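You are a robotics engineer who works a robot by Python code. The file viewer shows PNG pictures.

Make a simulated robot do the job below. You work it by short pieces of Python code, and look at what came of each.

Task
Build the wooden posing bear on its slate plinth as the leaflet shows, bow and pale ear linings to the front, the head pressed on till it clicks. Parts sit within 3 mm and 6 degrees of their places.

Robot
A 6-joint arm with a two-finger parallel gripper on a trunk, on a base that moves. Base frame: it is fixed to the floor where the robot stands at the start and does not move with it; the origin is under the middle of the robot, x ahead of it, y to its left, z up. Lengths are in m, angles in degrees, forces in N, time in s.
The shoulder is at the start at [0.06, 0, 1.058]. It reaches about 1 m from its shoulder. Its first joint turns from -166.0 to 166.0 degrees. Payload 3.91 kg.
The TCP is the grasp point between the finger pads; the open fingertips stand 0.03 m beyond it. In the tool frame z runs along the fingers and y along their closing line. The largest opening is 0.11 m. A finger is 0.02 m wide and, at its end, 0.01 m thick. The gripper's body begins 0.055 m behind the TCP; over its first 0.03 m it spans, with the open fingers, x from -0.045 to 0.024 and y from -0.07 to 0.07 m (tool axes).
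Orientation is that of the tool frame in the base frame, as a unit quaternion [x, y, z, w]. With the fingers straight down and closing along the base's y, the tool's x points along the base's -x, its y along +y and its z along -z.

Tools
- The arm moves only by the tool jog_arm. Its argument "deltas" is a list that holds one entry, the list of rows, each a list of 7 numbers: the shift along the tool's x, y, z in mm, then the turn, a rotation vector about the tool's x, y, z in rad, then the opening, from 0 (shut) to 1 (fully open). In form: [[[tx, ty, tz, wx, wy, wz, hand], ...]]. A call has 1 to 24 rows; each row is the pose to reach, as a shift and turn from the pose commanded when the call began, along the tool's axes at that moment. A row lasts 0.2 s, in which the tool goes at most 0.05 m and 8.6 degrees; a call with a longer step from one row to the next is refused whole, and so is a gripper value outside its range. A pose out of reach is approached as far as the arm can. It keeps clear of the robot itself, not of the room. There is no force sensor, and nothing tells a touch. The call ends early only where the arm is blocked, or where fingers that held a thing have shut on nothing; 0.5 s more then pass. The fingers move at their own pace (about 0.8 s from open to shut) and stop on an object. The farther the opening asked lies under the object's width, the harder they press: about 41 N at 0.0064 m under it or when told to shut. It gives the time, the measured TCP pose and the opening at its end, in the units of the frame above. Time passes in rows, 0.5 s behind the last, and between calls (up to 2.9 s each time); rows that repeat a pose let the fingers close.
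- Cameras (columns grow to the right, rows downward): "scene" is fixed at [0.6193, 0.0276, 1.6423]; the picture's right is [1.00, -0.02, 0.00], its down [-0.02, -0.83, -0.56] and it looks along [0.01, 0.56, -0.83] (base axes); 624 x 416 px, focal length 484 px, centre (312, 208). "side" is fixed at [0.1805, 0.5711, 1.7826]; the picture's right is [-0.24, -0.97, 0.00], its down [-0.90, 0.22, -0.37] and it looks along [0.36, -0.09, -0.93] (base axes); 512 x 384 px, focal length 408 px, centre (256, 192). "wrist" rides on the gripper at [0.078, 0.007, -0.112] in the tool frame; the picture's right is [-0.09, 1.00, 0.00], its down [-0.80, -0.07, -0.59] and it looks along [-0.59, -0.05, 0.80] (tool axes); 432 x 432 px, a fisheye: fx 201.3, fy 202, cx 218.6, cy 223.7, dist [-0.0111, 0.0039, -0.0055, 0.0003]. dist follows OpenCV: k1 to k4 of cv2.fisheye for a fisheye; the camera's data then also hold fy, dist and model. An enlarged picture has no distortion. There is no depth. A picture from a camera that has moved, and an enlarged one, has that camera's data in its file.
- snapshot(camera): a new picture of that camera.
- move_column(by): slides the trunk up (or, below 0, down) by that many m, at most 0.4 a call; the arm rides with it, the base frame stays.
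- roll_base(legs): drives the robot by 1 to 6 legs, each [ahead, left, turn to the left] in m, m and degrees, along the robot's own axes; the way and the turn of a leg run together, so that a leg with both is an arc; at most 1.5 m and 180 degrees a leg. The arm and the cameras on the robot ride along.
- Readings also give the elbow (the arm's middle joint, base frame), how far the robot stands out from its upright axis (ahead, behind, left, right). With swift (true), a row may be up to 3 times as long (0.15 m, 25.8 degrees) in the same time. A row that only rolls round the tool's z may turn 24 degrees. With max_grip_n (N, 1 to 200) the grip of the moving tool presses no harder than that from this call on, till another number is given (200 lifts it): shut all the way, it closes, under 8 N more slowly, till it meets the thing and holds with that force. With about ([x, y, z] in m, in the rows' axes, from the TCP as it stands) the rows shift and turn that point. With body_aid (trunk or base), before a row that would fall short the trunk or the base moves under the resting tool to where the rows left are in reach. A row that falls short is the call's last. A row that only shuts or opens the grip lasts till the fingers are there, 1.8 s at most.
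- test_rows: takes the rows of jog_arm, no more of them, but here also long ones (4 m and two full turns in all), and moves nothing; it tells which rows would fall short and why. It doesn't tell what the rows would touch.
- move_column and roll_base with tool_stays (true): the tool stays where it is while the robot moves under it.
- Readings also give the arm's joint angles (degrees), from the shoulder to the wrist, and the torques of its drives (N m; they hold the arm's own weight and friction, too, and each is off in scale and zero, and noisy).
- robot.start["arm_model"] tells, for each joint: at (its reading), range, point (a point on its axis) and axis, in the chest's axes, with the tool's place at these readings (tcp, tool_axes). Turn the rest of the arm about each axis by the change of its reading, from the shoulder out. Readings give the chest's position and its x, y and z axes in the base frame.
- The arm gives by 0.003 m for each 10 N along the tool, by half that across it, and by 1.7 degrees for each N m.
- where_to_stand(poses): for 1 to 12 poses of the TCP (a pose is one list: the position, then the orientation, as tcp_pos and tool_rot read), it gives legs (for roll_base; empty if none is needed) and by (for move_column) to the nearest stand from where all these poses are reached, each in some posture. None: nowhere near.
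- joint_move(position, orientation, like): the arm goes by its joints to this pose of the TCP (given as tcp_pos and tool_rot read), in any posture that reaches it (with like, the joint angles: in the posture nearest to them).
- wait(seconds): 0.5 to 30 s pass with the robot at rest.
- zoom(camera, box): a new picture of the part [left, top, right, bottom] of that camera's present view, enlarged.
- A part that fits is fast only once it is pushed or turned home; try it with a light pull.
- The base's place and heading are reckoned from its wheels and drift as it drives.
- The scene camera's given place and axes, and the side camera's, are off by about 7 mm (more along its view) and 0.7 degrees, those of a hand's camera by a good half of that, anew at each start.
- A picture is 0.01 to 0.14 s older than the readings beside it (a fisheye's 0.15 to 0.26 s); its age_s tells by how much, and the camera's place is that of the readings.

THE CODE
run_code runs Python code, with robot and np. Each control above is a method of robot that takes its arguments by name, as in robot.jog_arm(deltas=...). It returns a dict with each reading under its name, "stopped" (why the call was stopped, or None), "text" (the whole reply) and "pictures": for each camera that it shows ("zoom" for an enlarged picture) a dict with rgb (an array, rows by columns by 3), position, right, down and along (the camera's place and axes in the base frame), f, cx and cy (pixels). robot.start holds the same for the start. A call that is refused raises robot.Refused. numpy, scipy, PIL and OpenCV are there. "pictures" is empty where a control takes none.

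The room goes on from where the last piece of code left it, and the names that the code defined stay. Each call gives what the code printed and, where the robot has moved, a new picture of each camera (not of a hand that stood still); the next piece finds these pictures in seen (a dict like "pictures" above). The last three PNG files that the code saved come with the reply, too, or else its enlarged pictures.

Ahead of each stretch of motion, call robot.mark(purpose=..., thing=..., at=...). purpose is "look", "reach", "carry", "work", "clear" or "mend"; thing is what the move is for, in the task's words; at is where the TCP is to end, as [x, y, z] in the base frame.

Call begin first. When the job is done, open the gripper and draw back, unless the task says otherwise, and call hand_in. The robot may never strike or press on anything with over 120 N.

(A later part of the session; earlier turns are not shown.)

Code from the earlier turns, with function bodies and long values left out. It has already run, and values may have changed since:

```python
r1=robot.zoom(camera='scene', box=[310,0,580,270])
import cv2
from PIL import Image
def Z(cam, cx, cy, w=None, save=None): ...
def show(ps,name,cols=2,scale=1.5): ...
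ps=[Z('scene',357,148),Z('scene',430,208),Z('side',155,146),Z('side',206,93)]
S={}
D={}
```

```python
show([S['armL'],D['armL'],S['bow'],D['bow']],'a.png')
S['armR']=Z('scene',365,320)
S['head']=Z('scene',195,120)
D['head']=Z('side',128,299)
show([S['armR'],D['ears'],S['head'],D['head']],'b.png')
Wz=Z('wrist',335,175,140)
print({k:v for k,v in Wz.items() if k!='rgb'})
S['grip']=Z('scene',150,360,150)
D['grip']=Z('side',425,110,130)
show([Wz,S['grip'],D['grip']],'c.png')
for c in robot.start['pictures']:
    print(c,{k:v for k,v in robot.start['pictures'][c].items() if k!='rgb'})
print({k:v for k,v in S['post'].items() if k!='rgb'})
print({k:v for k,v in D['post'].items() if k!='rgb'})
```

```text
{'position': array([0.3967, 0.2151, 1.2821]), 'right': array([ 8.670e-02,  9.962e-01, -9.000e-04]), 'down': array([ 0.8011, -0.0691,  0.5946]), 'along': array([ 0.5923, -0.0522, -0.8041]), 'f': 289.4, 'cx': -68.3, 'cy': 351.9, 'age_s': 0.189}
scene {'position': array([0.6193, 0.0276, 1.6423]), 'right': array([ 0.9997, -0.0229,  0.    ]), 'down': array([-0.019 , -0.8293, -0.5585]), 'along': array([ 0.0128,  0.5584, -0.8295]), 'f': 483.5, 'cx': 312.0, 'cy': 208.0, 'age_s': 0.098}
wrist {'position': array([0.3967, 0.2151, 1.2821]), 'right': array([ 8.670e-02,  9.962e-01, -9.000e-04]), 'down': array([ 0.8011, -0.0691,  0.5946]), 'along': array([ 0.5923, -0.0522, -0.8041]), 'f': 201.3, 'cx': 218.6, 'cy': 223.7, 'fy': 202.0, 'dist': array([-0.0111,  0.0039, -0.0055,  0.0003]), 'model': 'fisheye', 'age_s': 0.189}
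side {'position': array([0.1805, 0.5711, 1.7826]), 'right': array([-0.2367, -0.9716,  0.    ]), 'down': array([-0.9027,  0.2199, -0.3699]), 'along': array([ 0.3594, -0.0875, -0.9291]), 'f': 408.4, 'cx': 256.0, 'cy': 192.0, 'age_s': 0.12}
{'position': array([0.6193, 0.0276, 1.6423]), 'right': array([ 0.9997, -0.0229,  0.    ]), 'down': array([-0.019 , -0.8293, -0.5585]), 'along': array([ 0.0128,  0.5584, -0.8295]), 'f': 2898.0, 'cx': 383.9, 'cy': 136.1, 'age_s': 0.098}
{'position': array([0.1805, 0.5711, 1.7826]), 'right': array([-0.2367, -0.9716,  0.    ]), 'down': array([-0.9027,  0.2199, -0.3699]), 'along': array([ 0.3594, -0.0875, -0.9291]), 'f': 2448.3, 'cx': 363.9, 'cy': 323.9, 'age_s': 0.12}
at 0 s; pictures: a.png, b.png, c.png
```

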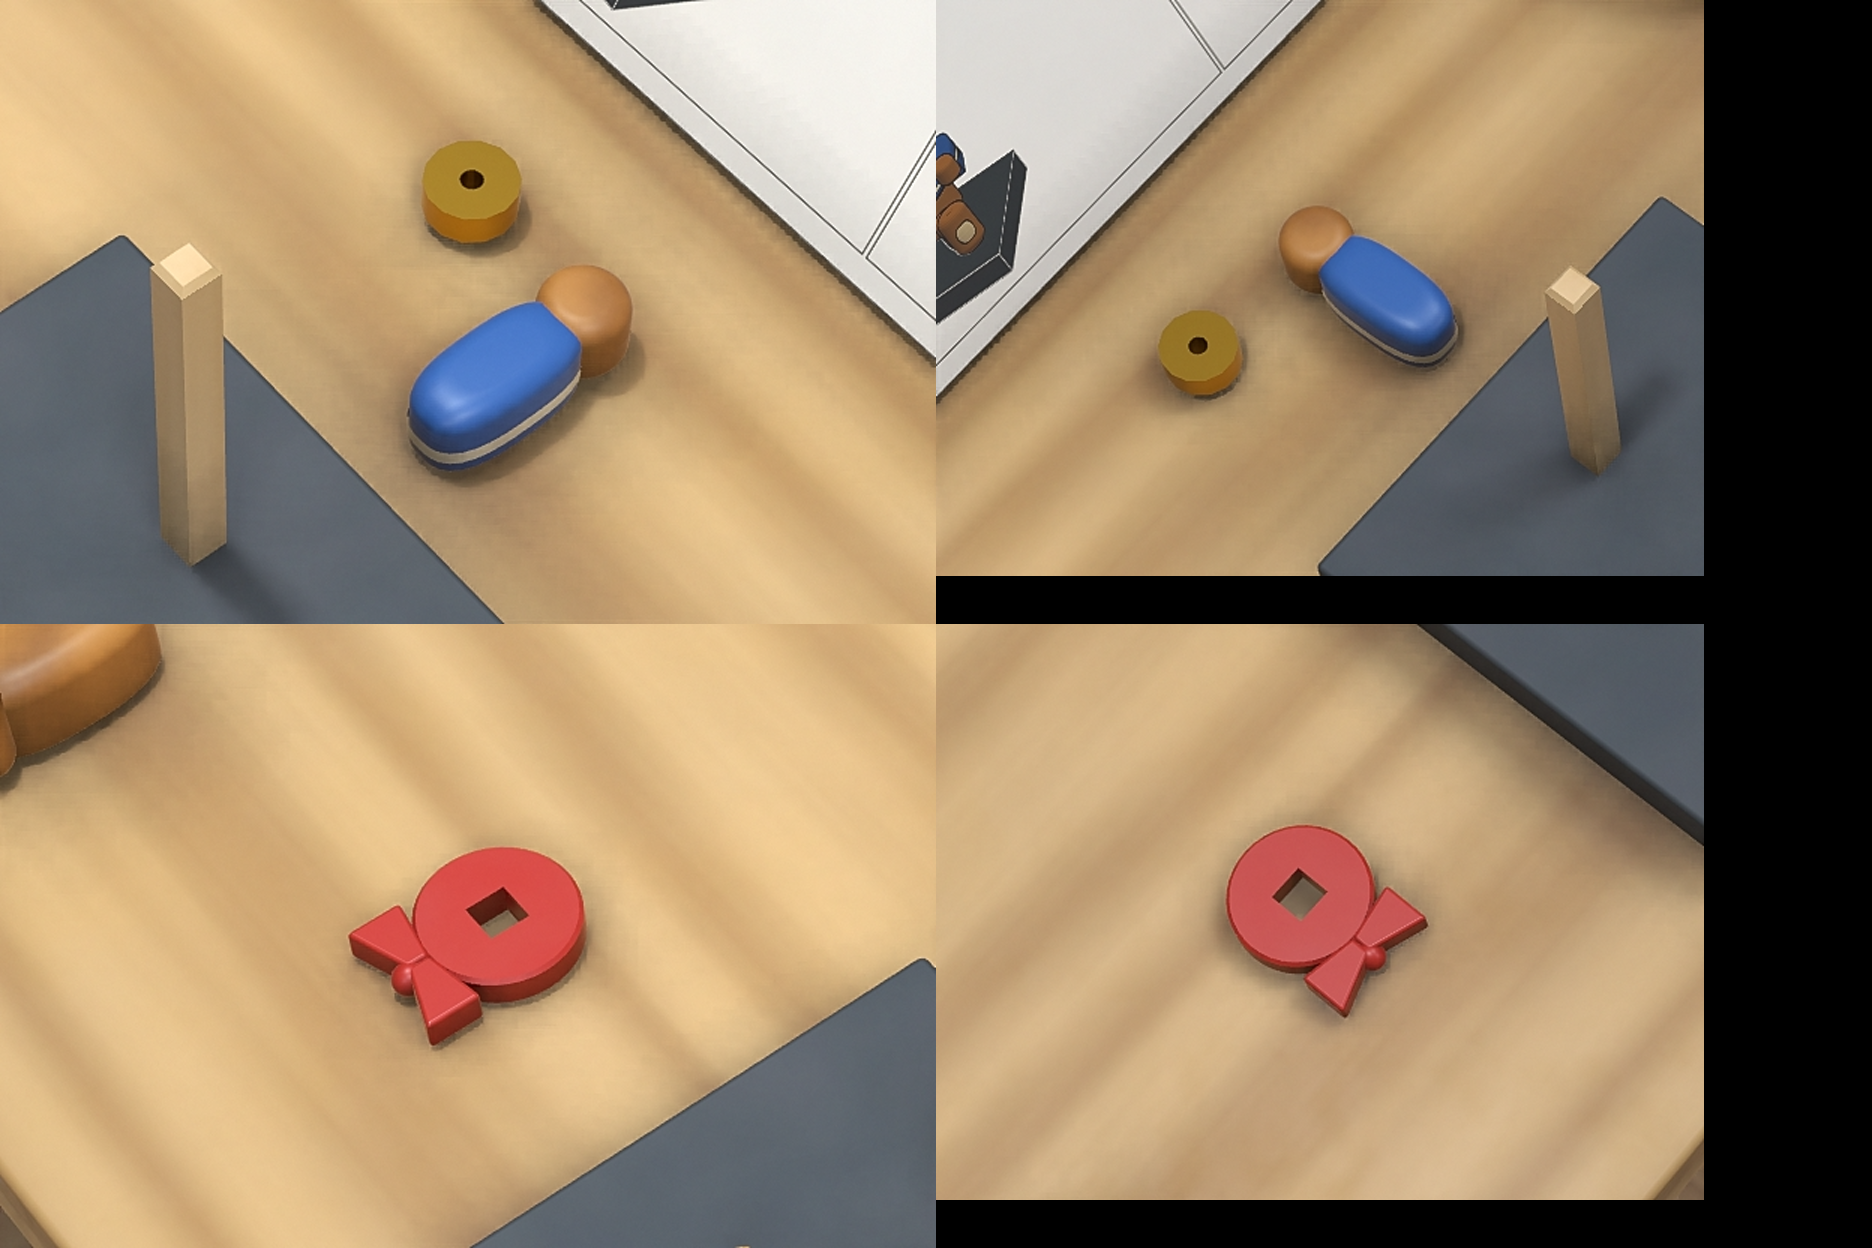

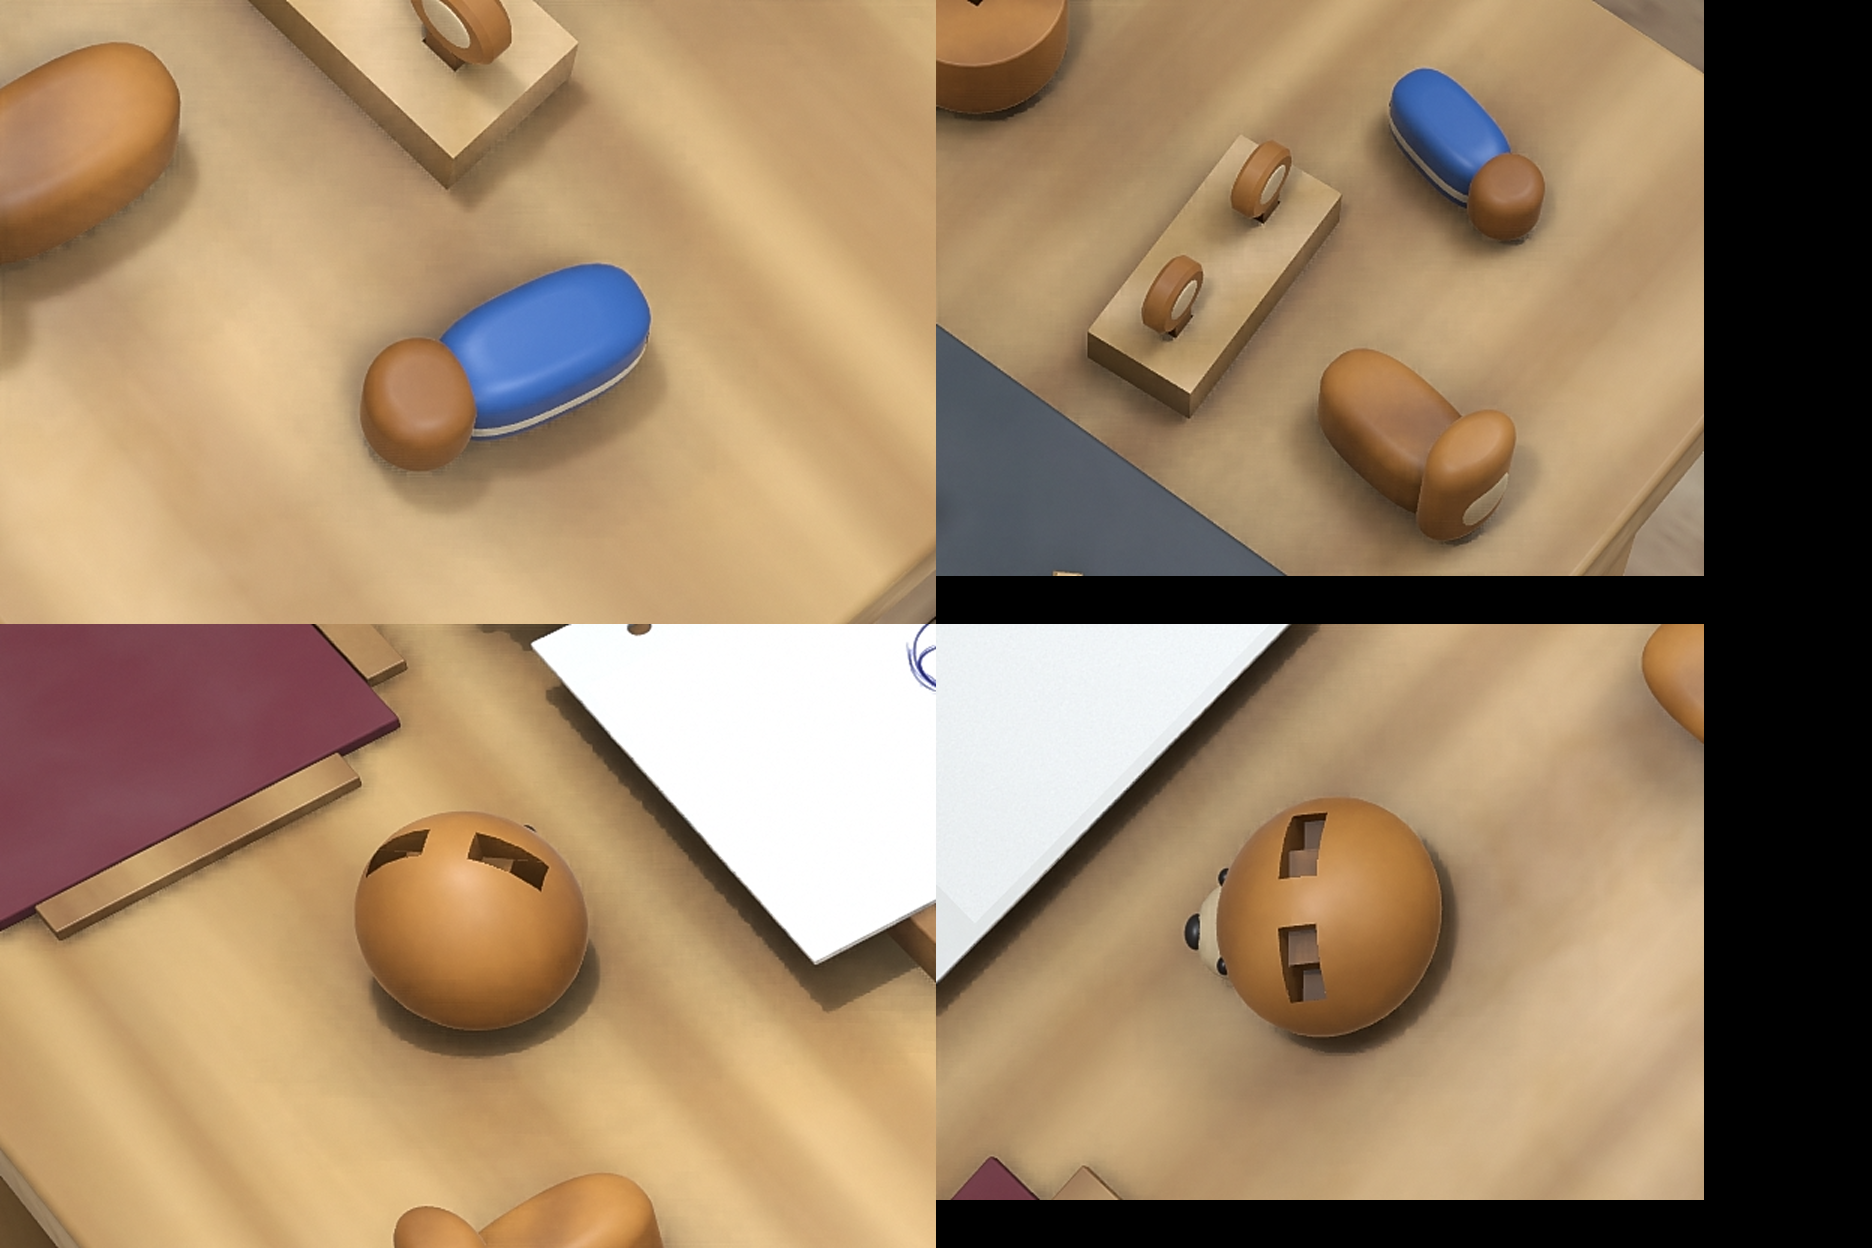

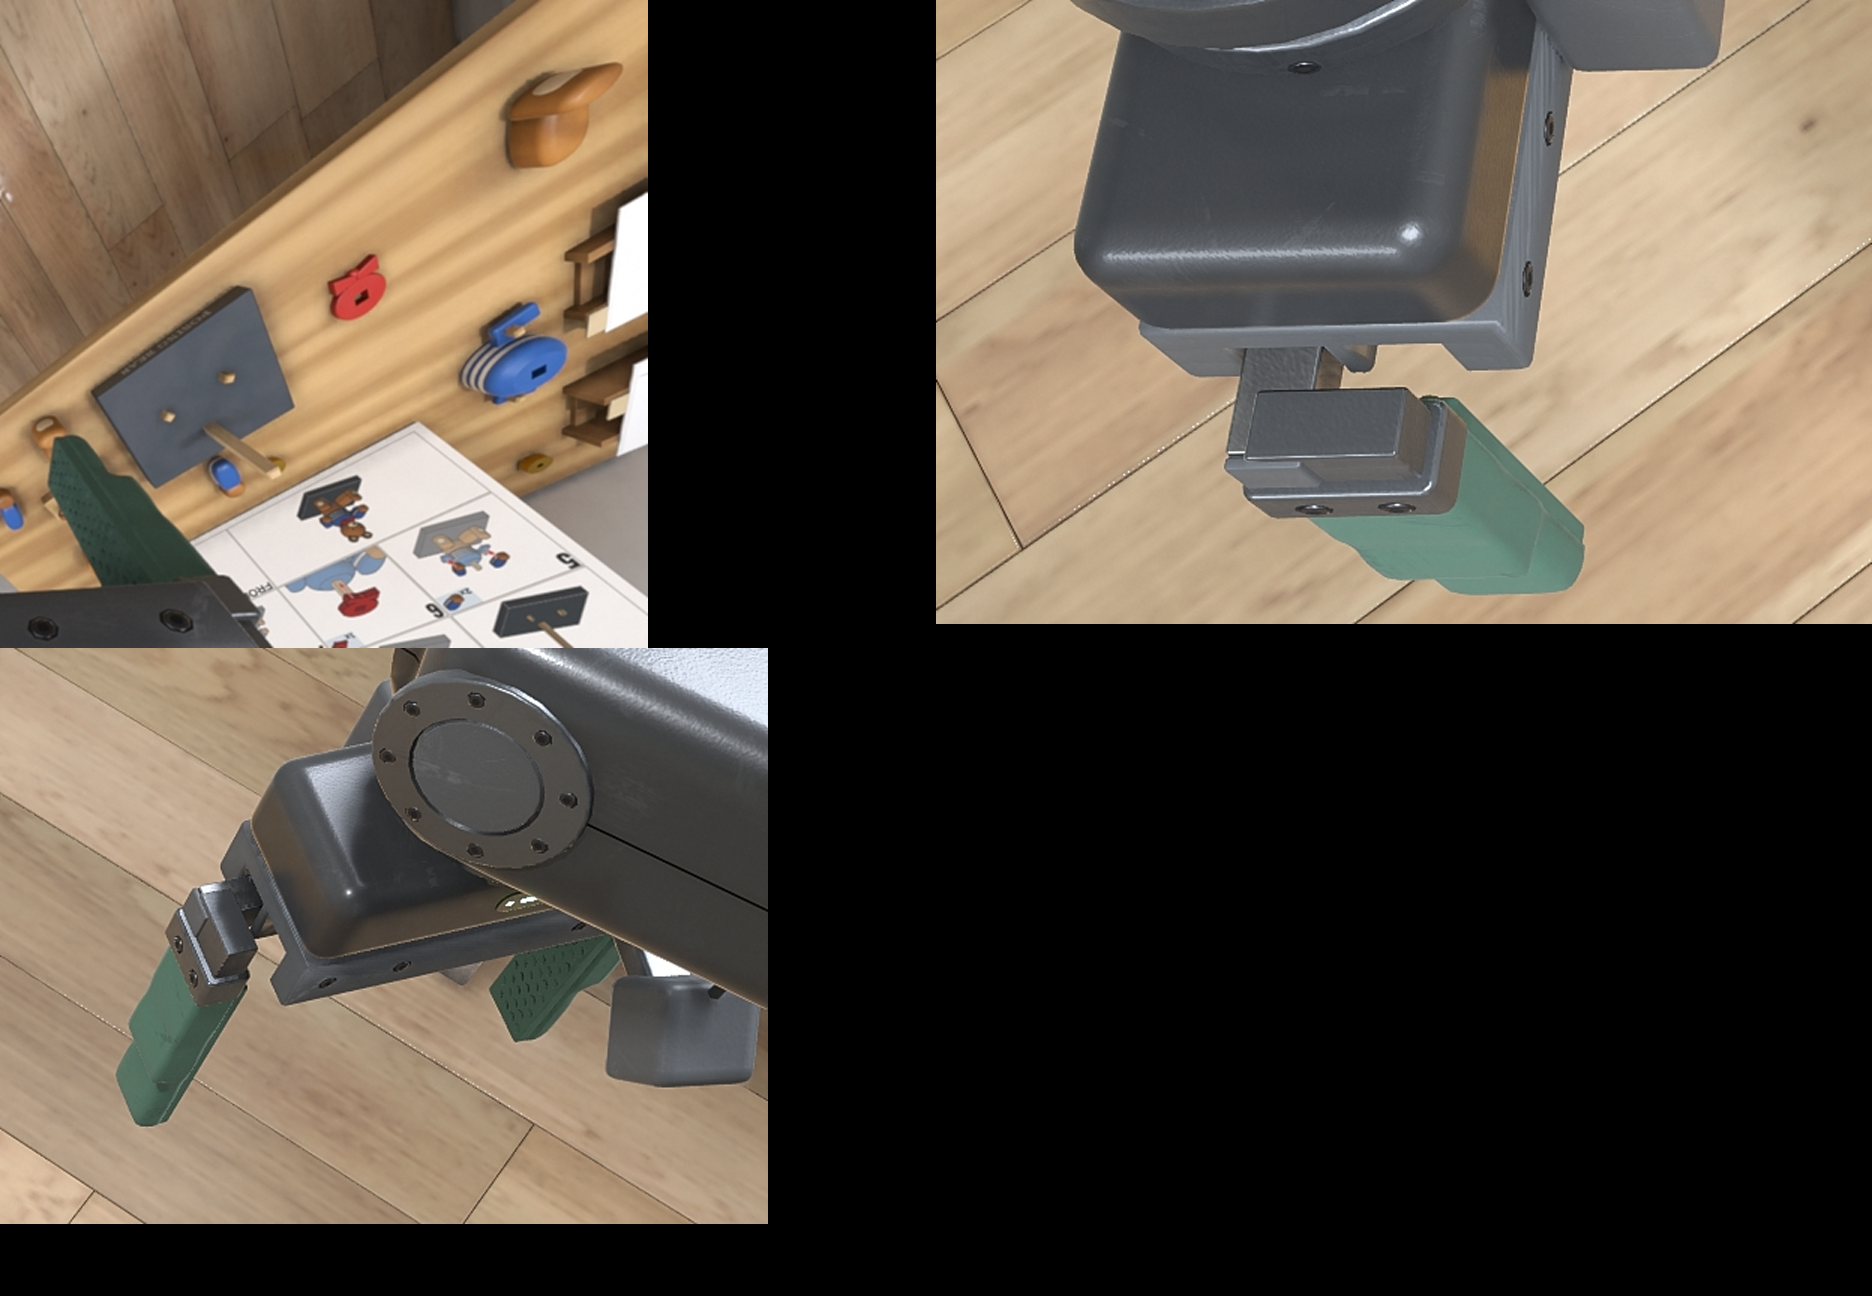

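```python
np.set_printoptions(precision=4,suppress=True,linewidth=160)
from scipy.spatial.transform import Rotation as Rot
from scipy.optimize import least_squares
for k in S: S[k]['cam']='scene'
for k in D: D[k]['cam']='side'
def axes0(p):
    M=np.stack([p['right'],p['down'],p['along']],1)
    u,s,vt=np.linalg.svd(M); return u@vt
def ray0(p,uv):
    d=axes0(p)@np.array([(uv[0]-p['cx'])/p['f'],(uv[1]-p['cy'])/p['f'],1.0])
    return np.array(p['position']),d/np.linalg.norm(d)
def tri(rays):
    A=np.zeros((3,3));b=np.zeros(3)
    for o,d in rays:
        M=np.eye(3)-np.outer(d,d);A+=M;b+=M@o
    x=np.linalg.solve(A,b)
    return x,[np.linalg.norm(np.cross(x-o,d)) for o,d in rays]
def cc(x,y): return ((x%936)/1.5,(y%624)/1.5)
corr={
'plA':('pl',(502,9),'pl',(1056,307)),
'plB':('pl',(124,256),'pl',(1353,538)),
'plC':('pl',(412,598),'pl',(1592,254)),
'plD':('pl',(803,317),'pl',(1301,43)),
'post':('post',(546,691),'post',(1231,747)),
'pegL':('post',(291,963),'post',(1315,1072)),
'pegR':('post',(462,1152),'post',(1452,918)),
'hips':('hips',(480,279),'hips',(1252,192)),
'torso':('torso',(480,864),'torso',(1297,870)),
'tpeg1':('torso',(617,831),'torso',(1208,793)),
'tpeg2':('torso',(346,982),'torso',(1424,986)),
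'bow':('bow',(497,913),'bow',(1300,895)),
'eb1':('ears',(475,675),'ears',(1088,957)),
'eb2':('ears',(349,783),'ears',(1190,1016)),
'eb3':('ears',(634,1052),'ears',(1341,818)),
'eb4':('ears',(757,938),'ears',(1242,759)),
'leaf':('torso',(735,1077),'torso',(1459,676)),
'hs1':('head',(477,833),'head',(1279,879)),
'hs2':('head',(468,859),'head',(1316,876)),
'hs3':('head',(430,830),'head',(1278,928)),
'hs4':('head',(422,855),'head',(1316,925)),
'foot1':('ears',(108,1040),'ears',(1480,1065)),
'foot2':('leg2',(392,445),'leg2',(1585,215)),
'pawR':('armR',(418,385),'ears',(1508,805)),
'pawL':('armL',(585,300),'armL',(1315,235)),
}
for k,(a,u,b,v) in corr.items():
    x,e=tri([ray0(S[a],cc(*u)),ray0(D[b],cc(*v))])
    print(k,x,np.round(e[0]*2000,2))
```

```text
plA [0.6082 0.6157 0.834 ] 7.17
plB [0.4881 0.5238 0.8319] 7.65
plC [0.5799 0.4042 0.8336] 6.36
plD [0.7001 0.4956 0.8342] 6.89
post [0.6227 0.532  0.9387] 5.82
pegL [0.5668 0.5266 0.8475] 6.32
pegR [0.6033 0.4791 0.8473] 6.33
hips [0.8031 0.4596 0.8453] 7.07
torso [0.5829 0.8213 0.8508] 8.3
tpeg1 [0.6175 0.8465 0.8366] 8.77
tpeg2 [0.5483 0.796  0.8354] 8.82
bow [0.5079 0.6419 0.819 ] 7.71
eb1 [0.6901 0.4518 0.8263] 7.45
eb2 [0.6629 0.4273 0.8273] 6.13
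eb3 [0.717  0.367  0.8267] 6.23
eb4 [0.7438 0.3907 0.827 ] 6.53
leaf [0.6461 0.7792 0.8158] 9.28
hs1 [0.3717 0.8298 0.8584] 8.08
hs2 [0.3704 0.821  0.8581] 8.15
hs3 [0.3599 0.8314 0.8584] 7.7
hs4 [0.3586 0.8224 0.8583] 8.31
foot1 [0.6121 0.3574 0.8606] 6.7
foot2 [0.3757 0.6997 0.8515] 6.88
pawR [0.7059 0.3186 0.8325] 5.42
pawL [0.7136 0.5969 0.8309] 7.64
at 0 s; pictures: none, as the robot has not moved
```

```python
CAL={'scene':np.zeros(6),'side':np.zeros(6),'wrist':np.zeros(6)}
def pose(p,cal=None):
    cal=CAL if cal is None else cal
    c=cal[p['cam']]
    if 'R0' not in p: p['R0']=axes0(p)
    R0=p['R0']
    return R0@Rot.from_rotvec(c[:3]).as_matrix(), np.array(p['position'])+R0@c[3:6]
def proj(p,X,cal=None):
    R,o=pose(p,cal)
    Y=(np.asarray(X)-o)@R
    return np.stack([p['f']*Y[...,0]/Y[...,2]+p['cx'],p['f']*Y[...,1]/Y[...,2]+p['cy']],-1)
def ray(p,uv,cal=None):
    R,o=pose(p,cal)
    d=R@np.array([(uv[0]-p['cx'])/p['f'],(uv[1]-p['cy'])/p['f'],1.0])
    return o,d/np.linalg.norm(d)
def onz(p,uv,z):
    o,d=ray(p,uv); return o+d*(z-o[2])/d[2]
good=[k for k in corr if not k.startswith(('foot','paw'))]
def res(x):
    cal={'scene':x[:6],'side':x[6:12]}
    r=[];P={}
    for k in good:
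        a,u,b,v=corr[k]
        r1=ray(S[a],cc(*u),cal);r2=ray(D[b],cc(*v),cal)
        n=np.cross(r1[1],r2[1]);n/=np.linalg.norm(n)
        r.append((r1[0]-r2[0])@n/0.0004)
        P[k]=tri([r1,r2])[0]
    for grp in (['plA','plB','plC','plD'],['eb1','eb2','eb3','eb4'],['tpeg1','tpeg2']):
        z=np.array([P[k][2] for k in grp]); r+=list((z-z.mean())/0.0006)
    for c in (x[:6],x[6:]):
        r+=list(c[:3]/0.007)+list(c[3:]/np.array([.004,.004,.007]))
    return np.array(r)
s=least_squares(res,np.zeros(12),x_scale=0.005)
print(s.x,s.fun)
CAL['scene']=s.x[:6];CAL['side']=s.x[6:]
P={}
for k,(a,u,b,v) in corr.items():
    x,e=tri([ray(S[a],cc(*u)),ray(D[b],cc(*v))]);P[k]=x
    print(k,x,np.round(e[0]*2000,2))
def Z(cam, cx, cy, w=None):
    W,H={'scene':(624,416),'side':(512,384),'wrist':(432,432)}[cam]
    if w is None: w=W/6
    h=w*H/W
    cx=min(max(cx,w/2),W-w/2);cy=min(max(cy,h/2),H-h/2)
    r=robot.zoom(camera=cam, box=[float(v) for v in (cx-w/2,cy-h/2,cx+w/2,cy+h/2)])
    p=dict(r['pictures']['zoom']);p['cam']=cam
    return p
FULL={c:dict(robot.start['pictures'][c],cam=c) for c in ('scene','side')}
def ZX(cam,X,w=None):
    uv=proj(FULL[cam],np.array(X)); return Z(cam,uv[0],uv[1],w)
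def crop(p,X,half=40,k=10):
    uv=proj(p,X) if len(X)==3 else X
    x0=int(round(uv[0]-half));y0=int(round(uv[1]-half))
    M=np.array([[k,0,-x0*k+(k-1)/2],[0,k,-y0*k+(k-1)/2]],float)
    q=dict(p);q['rgb']=cv2.warpAffine(p['rgb'],M,(int(2*half*k),int(2*half*k)),flags=cv2.INTER_CUBIC)
    q['f']=p['f']*k;q['cx']=(p['cx']-x0)*k;q['cy']=(p['cy']-y0)*k
    q.pop('g',None)
    return q
cs=[crop(im,P[k]-[0,0,.003],30) for im in (S['post'],D['post']) for k in ('post','pegL','pegR')]
show(cs,'a.png',3,1)
for c,pts in (('scene',[(350,404),(553,226),(66,46)]),('side',[(344,131)])):
    for uv in pts: print(c,onz(FULL[c],uv,0.812))
```

```text
[-0.0062 -0.0111  0.0071  0.001  -0.0013  0.0011 -0.0023 -0.      0.004   0.0015  0.0008  0.0005] [ 0.8669 -1.5479  0.1859  0.2184 -0.3292  1.2234  0.6276 -0.457   0.5383  0.5199 -0.9212  0.0692 -1.595   1.2442  0.3503 -0.     -1.0059 -0.002  -0.2769
  0.9621 -0.6535  0.7177 -1.3064  0.2938  0.2948 -0.7825  1.1178 -0.3667  0.0315  0.5284 -0.5284 -0.891  -1.583   1.0098  0.2472 -0.3289  0.1504 -0.3352
 -0.0069  0.5735  0.3663  0.202   0.0709]
plA [0.6013 0.6127 0.8344] 0.35
plB [0.4813 0.5216 0.8332] 0.62
plC [0.5727 0.4021 0.8341] 0.07
plD [0.6927 0.4928 0.8341] 0.09
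post [0.6164 0.5295 0.9387] 0.13
pegL [0.56   0.5241 0.8482] 0.49
pegR [0.5963 0.4766 0.8478] 0.25
hips [0.7953 0.4566 0.8447] 0.18
torso [0.5765 0.8175 0.8512] 0.22
tpeg1 [0.611  0.8425 0.8367] 0.21
tpeg2 [0.5418 0.7924 0.8361] 0.37
bow [0.5012 0.6391 0.8202] 0.03
eb1 [0.6826 0.4492 0.8263] 0.64
eb2 [0.6555 0.4249 0.8274] 0.5
eb3 [0.7094 0.3646 0.8265] 0.14
eb4 [0.7361 0.3882 0.8268] 0.0
leaf [0.6392 0.7754 0.8159] 0.4
hs1 [0.366  0.8265 0.8605] 0.0
hs2 [0.3647 0.8177 0.8603] 0.11
hs3 [0.3542 0.828  0.8606] 0.38
hs4 [0.353  0.8191 0.8605] 0.26
foot1 [0.605  0.3554 0.8608] 0.86
foot2 [0.3697 0.697  0.8537] 0.69
pawR [0.6982 0.3164 0.8323] 0.6
pawL [0.7063 0.5937 0.8307] 0.05
scene [0.6749 0.1973 0.812 ]
scene [1.1019 0.5227 0.812 ]
scene [-0.0252  1.1225  0.812 ]
side [0.6674 0.2047 0.812 ]
at 0 s; pictures: a.png
```

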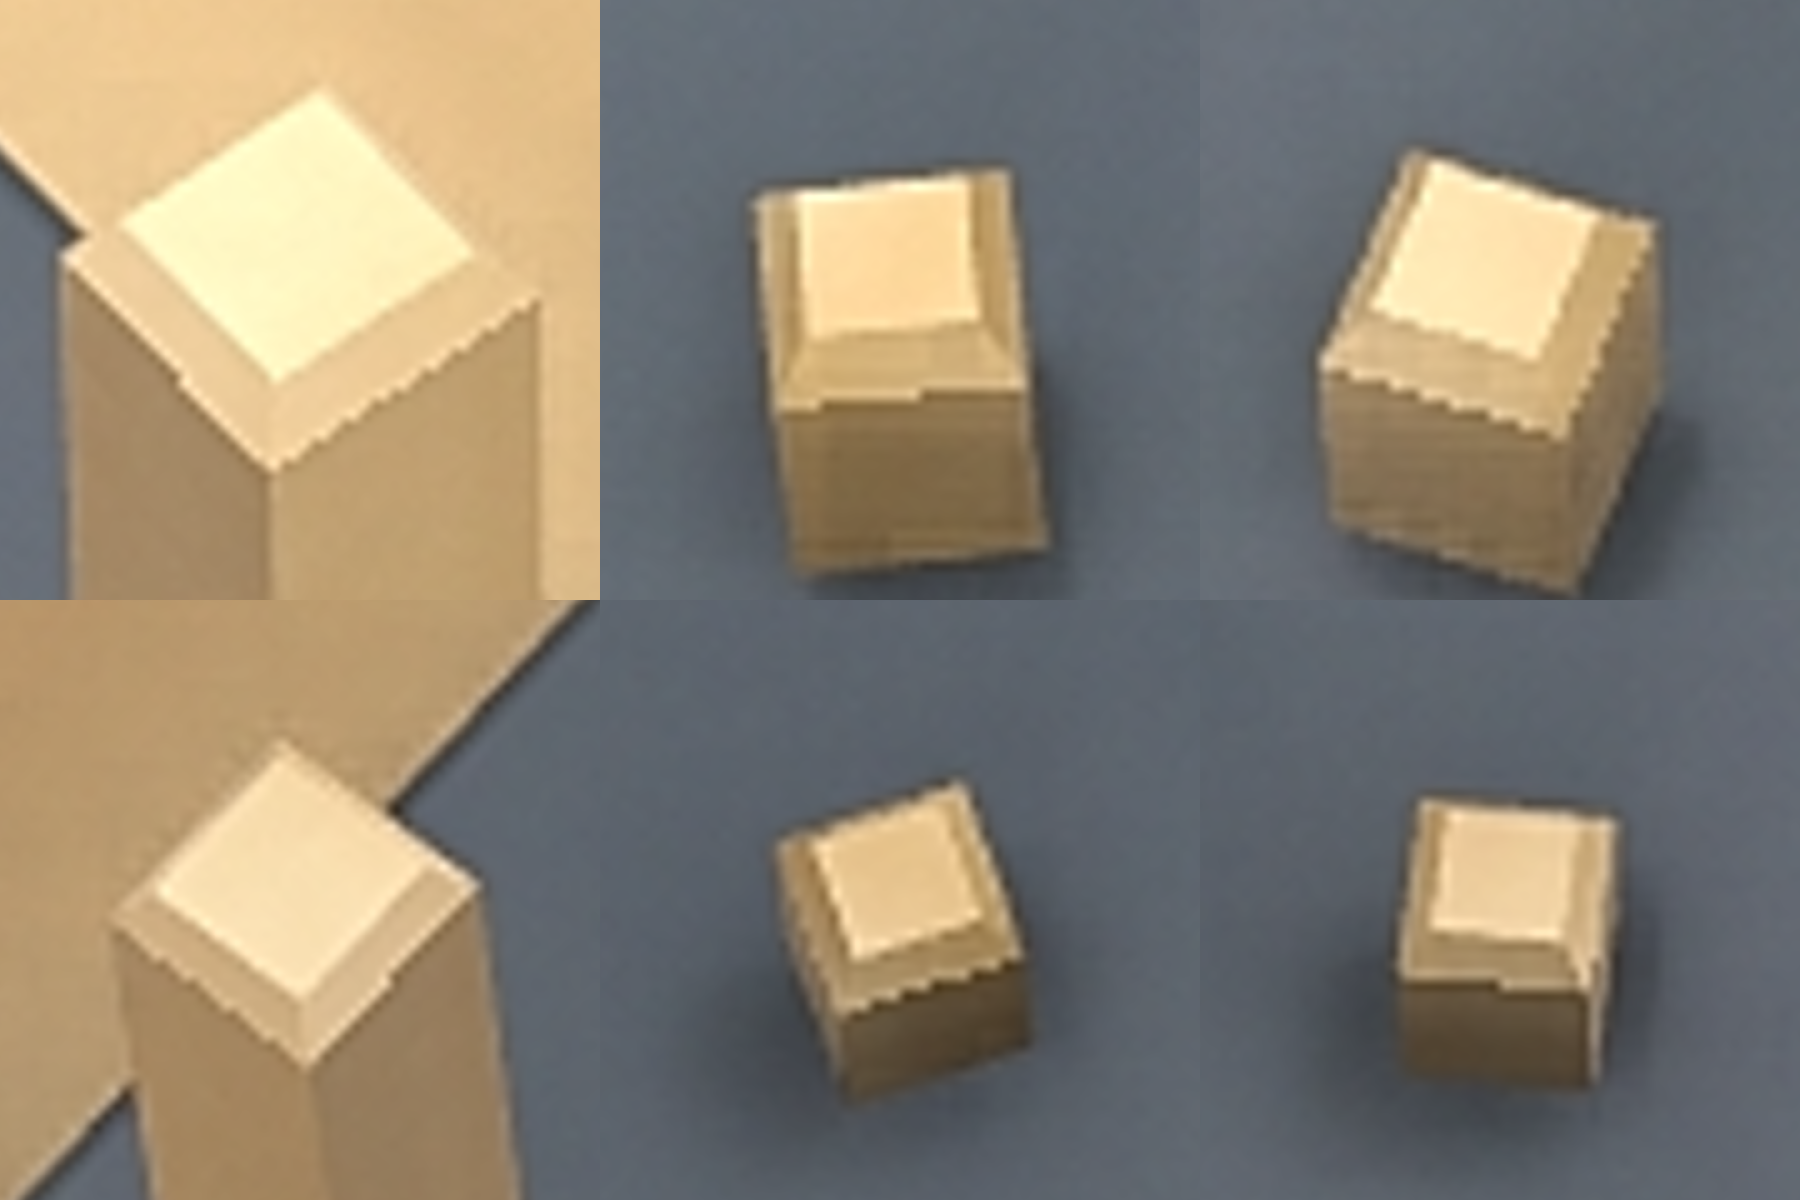

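```python
def c6(x,y): return (x%600,y%600)
def sq(p,pts,z,name=''):
    Q=np.array([onz(p,u,z) for u in pts])
    e=np.roll(Q,-1,0)-Q
    if len(pts)<4: e=e[:-1]
    print(name,'c',Q.mean(0),'len',np.round(np.linalg.norm(e,axis=1)*1000,2),'ang',np.round(np.degrees(np.arctan2(e[:,1],e[:,0]))%90,1))
    return Q
sq(cs[0],[(321,88),(476,254),(277,385),(120,222)],0.9387,'post top S')
sq(cs[0],[(541,300),(272,472),(60,256)],0.9367,'post sh S')
sq(cs[3],[c6(*u) for u in [(282,742),(432,858),(302,996),(152,882)]],0.9387,'post top D')
sq(cs[3],[c6(*u) for u in [(481,884),(308,1072),(108,918)]],0.9367,'post sh D')
sq(cs[1],[c6(*u) for u in [(797,194),(968,177),(982,320),(808,338)]],0.848,'pegL top S')
sq(cs[1],[c6(*u) for u in [(1010,168),(1031,385),(776,411),(753,196)]],0.846,'pegL sh S')
sq(cs[4],[c6(*u) for u in [(812,842),(940,797),(984,916),(857,961)]],0.848,'pegL top D')
sq(cs[4],[c6(*u) for u in [(962,778),(1026,952),(840,1018),(776,845)]],0.846,'pegL sh D')
sq(cs[2],[c6(*u) for u in [(1434,162),(1601,212),(1539,362),(1371,310)]],0.848,'pegR top S')
sq(cs[2],[c6(*u) for u in [(1660,222),(1568,440),(1318,364),(1411,148)]],0.846,'pegR sh S')
sq(cs[5],[c6(*u) for u in [(1444,808),(1579,818),(1566,941),(1430,931)]],0.848,'pegR top D')
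sq(cs[5],[c6(*u) for u in [(1618,817),(1598,992),(1398,977),(1420,800)]],0.846,'pegR sh D')
sq(S['pl'],[cc(*corr[k][1]) for k in ('plA','plB','plC','plD')],0.834,'pl')
sq(D['pl'],[cc(*corr[k][3]) for k in ('plA','plB','plC','plD')],0.834,'pl')
cs2=[crop(im[k],P[k],30) for im in (S,D) for k in ('hips','torso','bow')]
show(cs2,'a.png',3,1)
# rectified top view of the leaflet
TOP=Z('scene',430,208); TOPd=Z('side',206,93)
src=np.float32([cc(1365,101),cc(1610,308),cc(1437,546),cc(1207,341)])-0.5
K=6
dst=np.float32([[0,0],[150,0],[150,150],[0,150]])*K+30-0.5
Hh=cv2.getPerspectiveTransform(src,dst)
t1=cv2.warpPerspective(TOP['rgb'],Hh,(150*K+60,150*K+60),flags=cv2.INTER_CUBIC)
src=np.float32([cc(1350,735),cc(1456,915),cc(1309,1066),cc(1196,888)])-0.5
t2=cv2.warpPerspective(TOPd['rgb'],cv2.getPerspectiveTransform(src,dst),(150*K+60,150*K+60),flags=cv2.INTER_CUBIC)
show([t1,t2],'b.png',2,1)
hc=np.mean([P['hs%d'%i] for i in (1,2,3,4)],0)
show([crop(S['head'],hc,90,5),crop(D['head'],hc,90,5)],'c.png',2,1)
```

```text
post top S c [0.6164 0.5295 0.9387] len [7.68 7.55 7.6  7.7 ] ang [35.8 37.3 36.9 37.8]
post sh S c [0.6161 0.5271 0.9367] len [10.1  10.16] ang [36.4 37.5]
post top D c [0.6164 0.5296 0.9387] len [7.75 7.67 7.68 7.76] ang [35.8 36.8 36.3 37.3]
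post sh D c [0.6137 0.5301 0.9367] len [10.37 10.31] ang [37.4 36. ]
pegL top S c [0.5597 0.5242 0.848 ] len [5.54 5.47 5.62 5.5 ] ang [4.9 5.4 5.2 4.6]
pegL sh S c [0.5597 0.5242 0.846 ] len [8.31 8.25 8.24 8.36] ang [5.3 5.1 6.1 5.6]
pegL top D c [0.5597 0.5243 0.848 ] len [5.61 5.62 5.56 5.63] ang [7.  5.8 7.1 6.3]
pegL sh D c [0.5597 0.5243 0.846 ] len [8.23 8.16 8.18 8.2 ] ang [5.7 7.1 5.9 7.5]
pegR top S c [0.5961 0.4764 0.848 ] len [5.58 5.68 5.62 5.63] ang [69.5 69.4 69.  69.1]
pegR sh S c [0.5961 0.4764 0.846 ] len [8.28 8.36 8.24 8.34] ang [69.  69.3 68.9 69.6]
pegR top D c [0.5961 0.4766 0.848 ] len [5.68 5.68 5.71 5.68] ang [71.4 70.7 71.4 70.4]
pegR sh D c [0.5959 0.4765 0.846 ] len [8.1  8.41 8.2  8.36] ang [70.2 71.4 69.9 70.7]
pl c [0.5871 0.5073 0.834 ] len [150.48 149.91 150.46 150.88] ang [37.5 37.4 37.1 37.4]
pl c [0.587  0.5073 0.834 ] len [151.47 150.68 150.47 150.68] ang [37.1 37.6 37.1 37.2]
at 0 s; pictures: a.png, b.png, c.png
```

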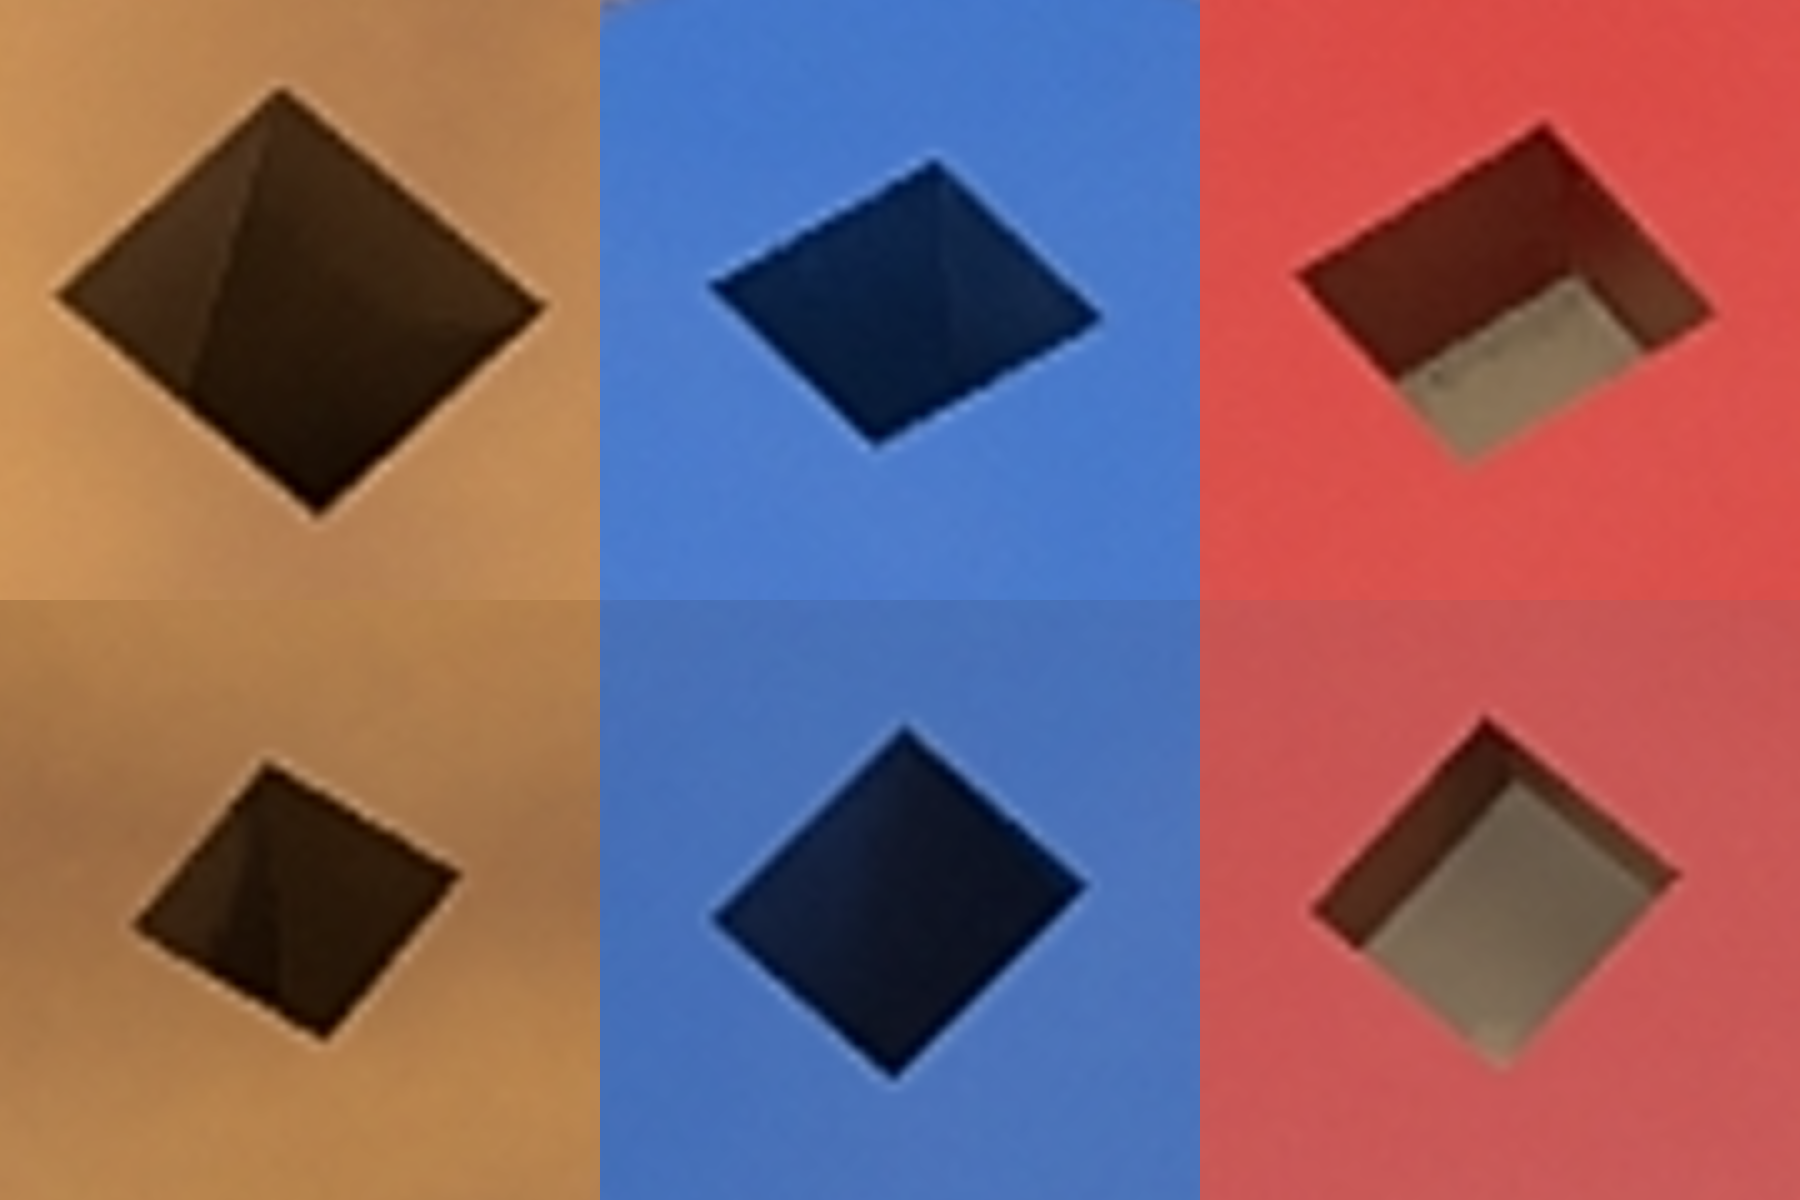

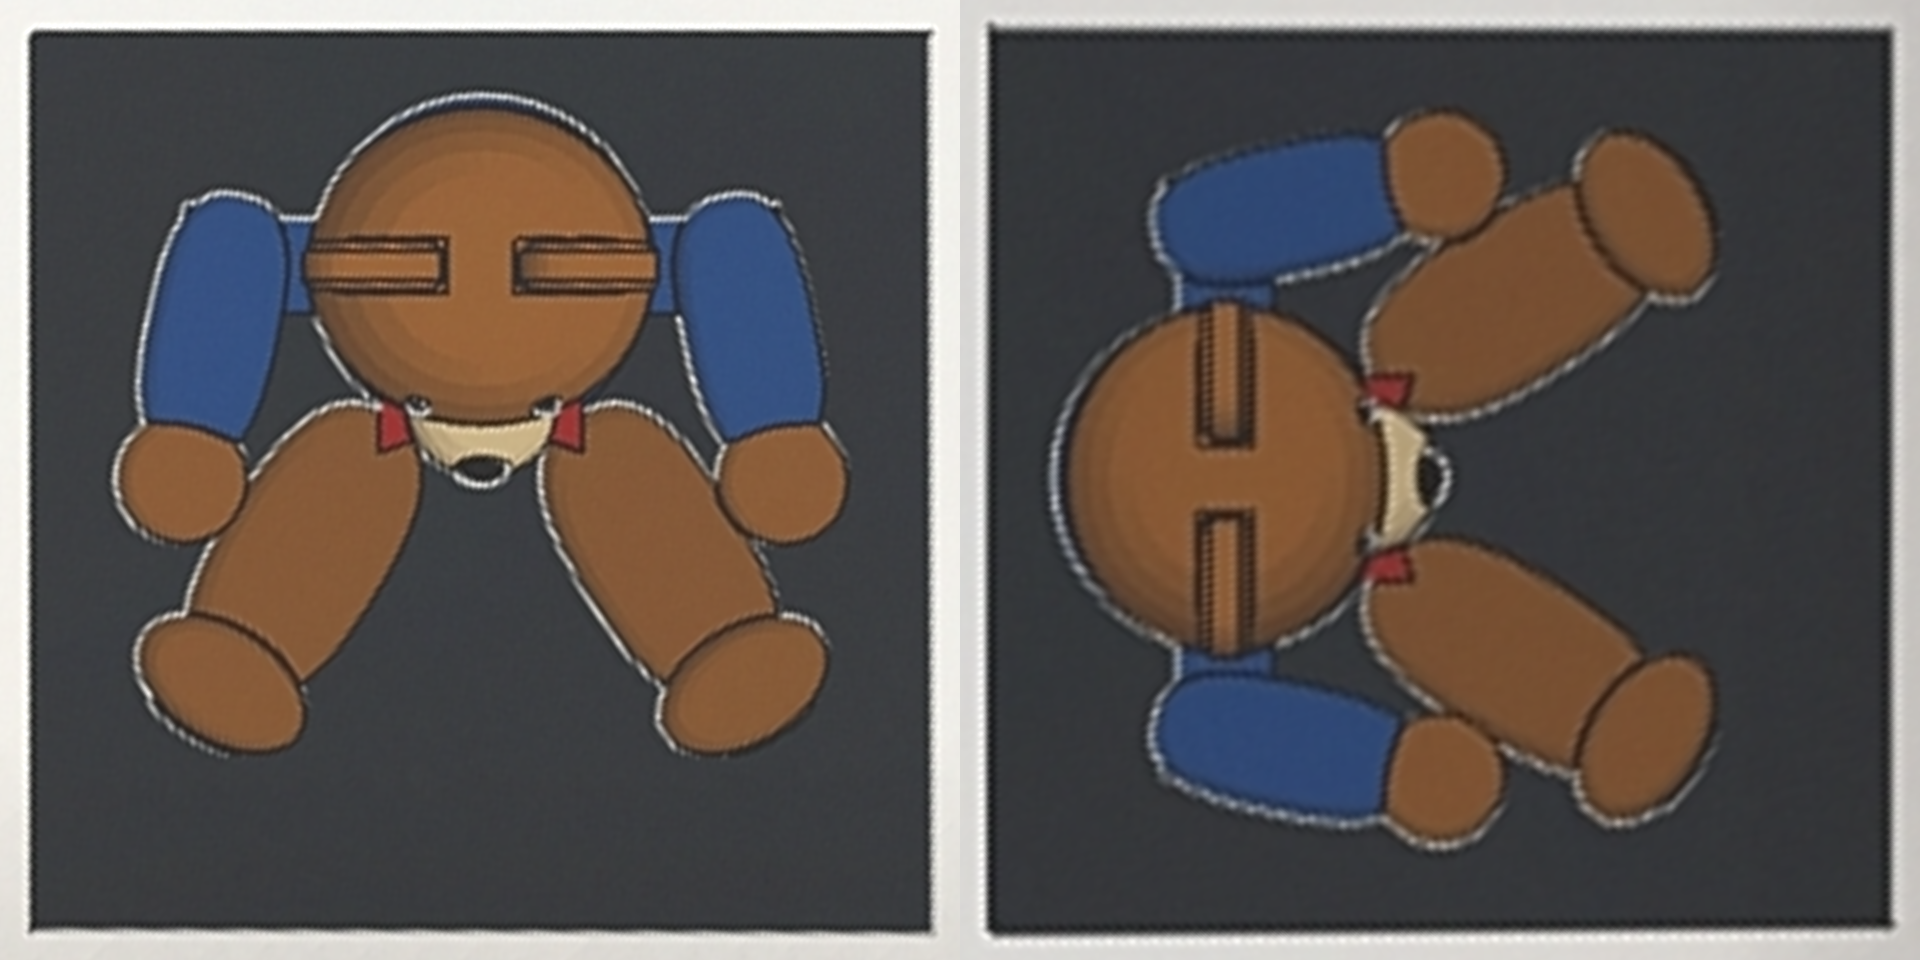

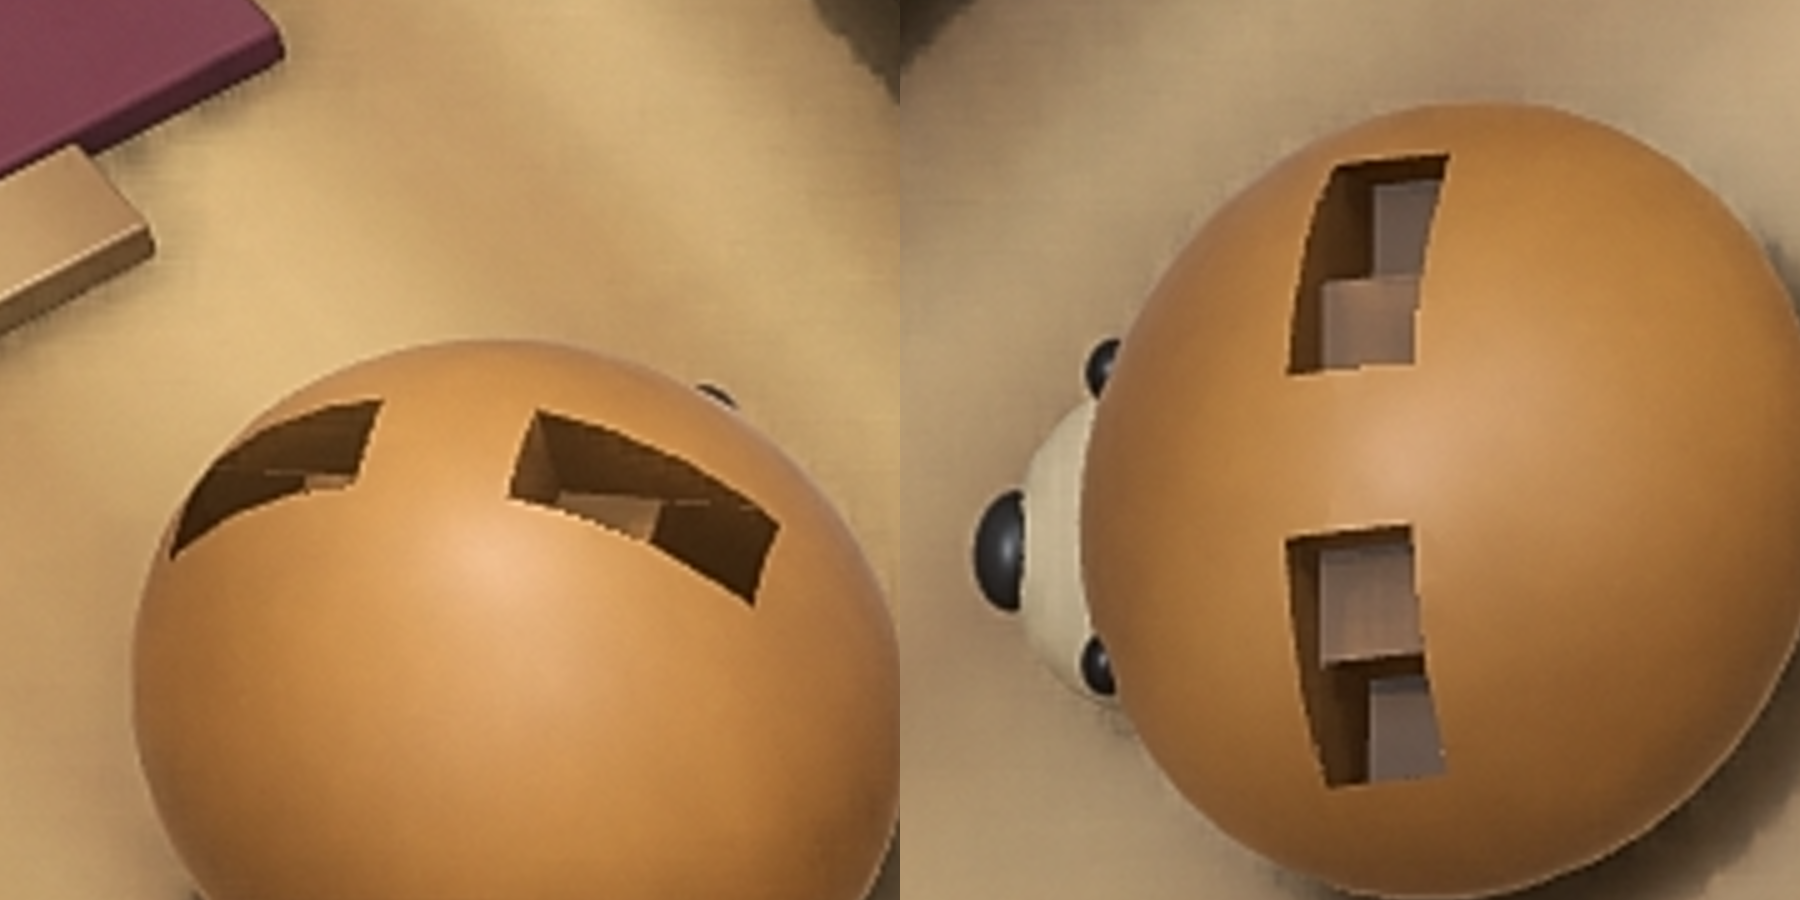

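```python
holes={'hips':([(281,86),(549,305),(319,520),(53,294)],[(267,760),(464,874),(327,1044),(132,926)]),
'torso':([(935,158),(1105,318),(876,448),(707,286)],[(905,723),(1089,885),(894,1082),(710,917)]),
'bow':([(1545,121),(1717,313),(1466,468),(1294,274)],[(1486,715),(1681,874),(1503,1073),(1308,910)])}
for i,k in enumerate(holes):
    sq(cs2[i],[c6(*u) for u in holes[k][0]],P[k][2],k+' S');sq(cs2[i+3],[c6(*u) for u in holes[k][1]],P[k][2],k+' D')
hS,hD=crop(S['head'],hc,90,5),crop(D['head'],hc,90,5)
HS={'Rif':((538,409),(1288,376)),'Rib':((508,496),(1415,364)),'Rof':((781,523),(1335,167)),'Rob':((754,607),(1450,153)),
'Lif':((384,399),(1285,539)),'Lib':((355,485),(1412,524)),'Lob':((169,563),(1447,773))}
HP={}
for k,(a,b) in HS.items():
    x,e=tri([ray(hS,a),ray(hD,(b[0]-900,b[1]))]);HP[k]=x;print(k,x,round(e[0]*2000,2))
HP['Lof']=onz(hD,(1328-900,789),HP['Lob'][2]);print(HP['Lof'])
print('head c',np.mean(list(HP.values()),0))
for a,b in (('Rof','Lof'),('Rob','Lob'),('Rif','Lif'),('Rif','Rib'),('Rof','Rob')):
    d=HP[a]-HP[b];print(a,b,np.linalg.norm(d)*1000,np.degrees(np.arctan2(d[1],d[0])))
cs3=[crop(im['torso'],P[k]-[0,0,.003],30) for im in (S,D) for k in ('tpeg1','tpeg2')]
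show(cs3,'a.png',2,1)
e1=tri([ray(S['ears'],cc(474,750)),ray(D['ears'],cc(1172,919))])[0]
e2=tri([ray(S['ears'],cc(640,904)),ray(D['ears'],cc(1261,804))])[0]
print(e1,e2)
cs4=[crop(im['ears'],e-[0,0,.003],50,7) for im in (S,D) for e in (e1,e2)]
show(cs4,'b.png',2,1)
L8=Z('scene',490,192)
show([crop(L8,(424,180),45,10),crop(L8,(275,175),60,7.5)],'c.png',2,1)
```

```text
hips S c [0.7954 0.4567 0.8447] len [10.81 10.91 10.88 10.73] ang [42.5 42.  41.5 41.6]
hips D c [0.7952 0.4566 0.8447] len [10.8  10.82 10.81 10.62] ang [42.  42.  40.9 42. ]
torso S c [0.5766 0.8173 0.8512] len [10.76 10.78 10.79 10.73] ang [36.8 36.8 36.5 36.7]
torso D c [0.5765 0.8175 0.8512] len [10.8  10.79 10.86 10.73] ang [36.2 37.  35.8 36.6]
bow S c [0.5012 0.6392 0.8202] len [10.77 10.74 10.81 10.74] ang [36.7 37.1 36.7 36.9]
bow D c [0.5014 0.6391 0.8202] len [10.78 10.9  10.87 10.8 ] ang [36.9 37.2 36.3 36.7]
Rif [0.3659 0.8264 0.8608] 0.05
Rib [0.3646 0.8173 0.8608] 0.24
Rof [0.3824 0.8239 0.8507] 0.14
Rob [0.3813 0.8154 0.8506] 0.08
Lif [0.3542 0.828  0.8608] 0.18
Lib [0.3531 0.8189 0.8609] 0.03
Lob [0.3365 0.8213 0.8509] 0.14
[0.3376 0.83   0.8509]
head c [0.3595 0.8227 0.8558]
Rof Lof 45.29720411896171 -7.679912590066135
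Rob Lob 45.19371591249282 -7.5084874454389485
Rif Lif 11.810089517400158 -7.77044150815253
Rif Rib 9.224903168781756 81.82682185789852
Rof Rob 8.608164944184013 82.57288968656812
[0.6804 0.4244 0.8418] [0.7113 0.3895 0.8417]
at 0 s; pictures: a.png, b.png, c.png
```

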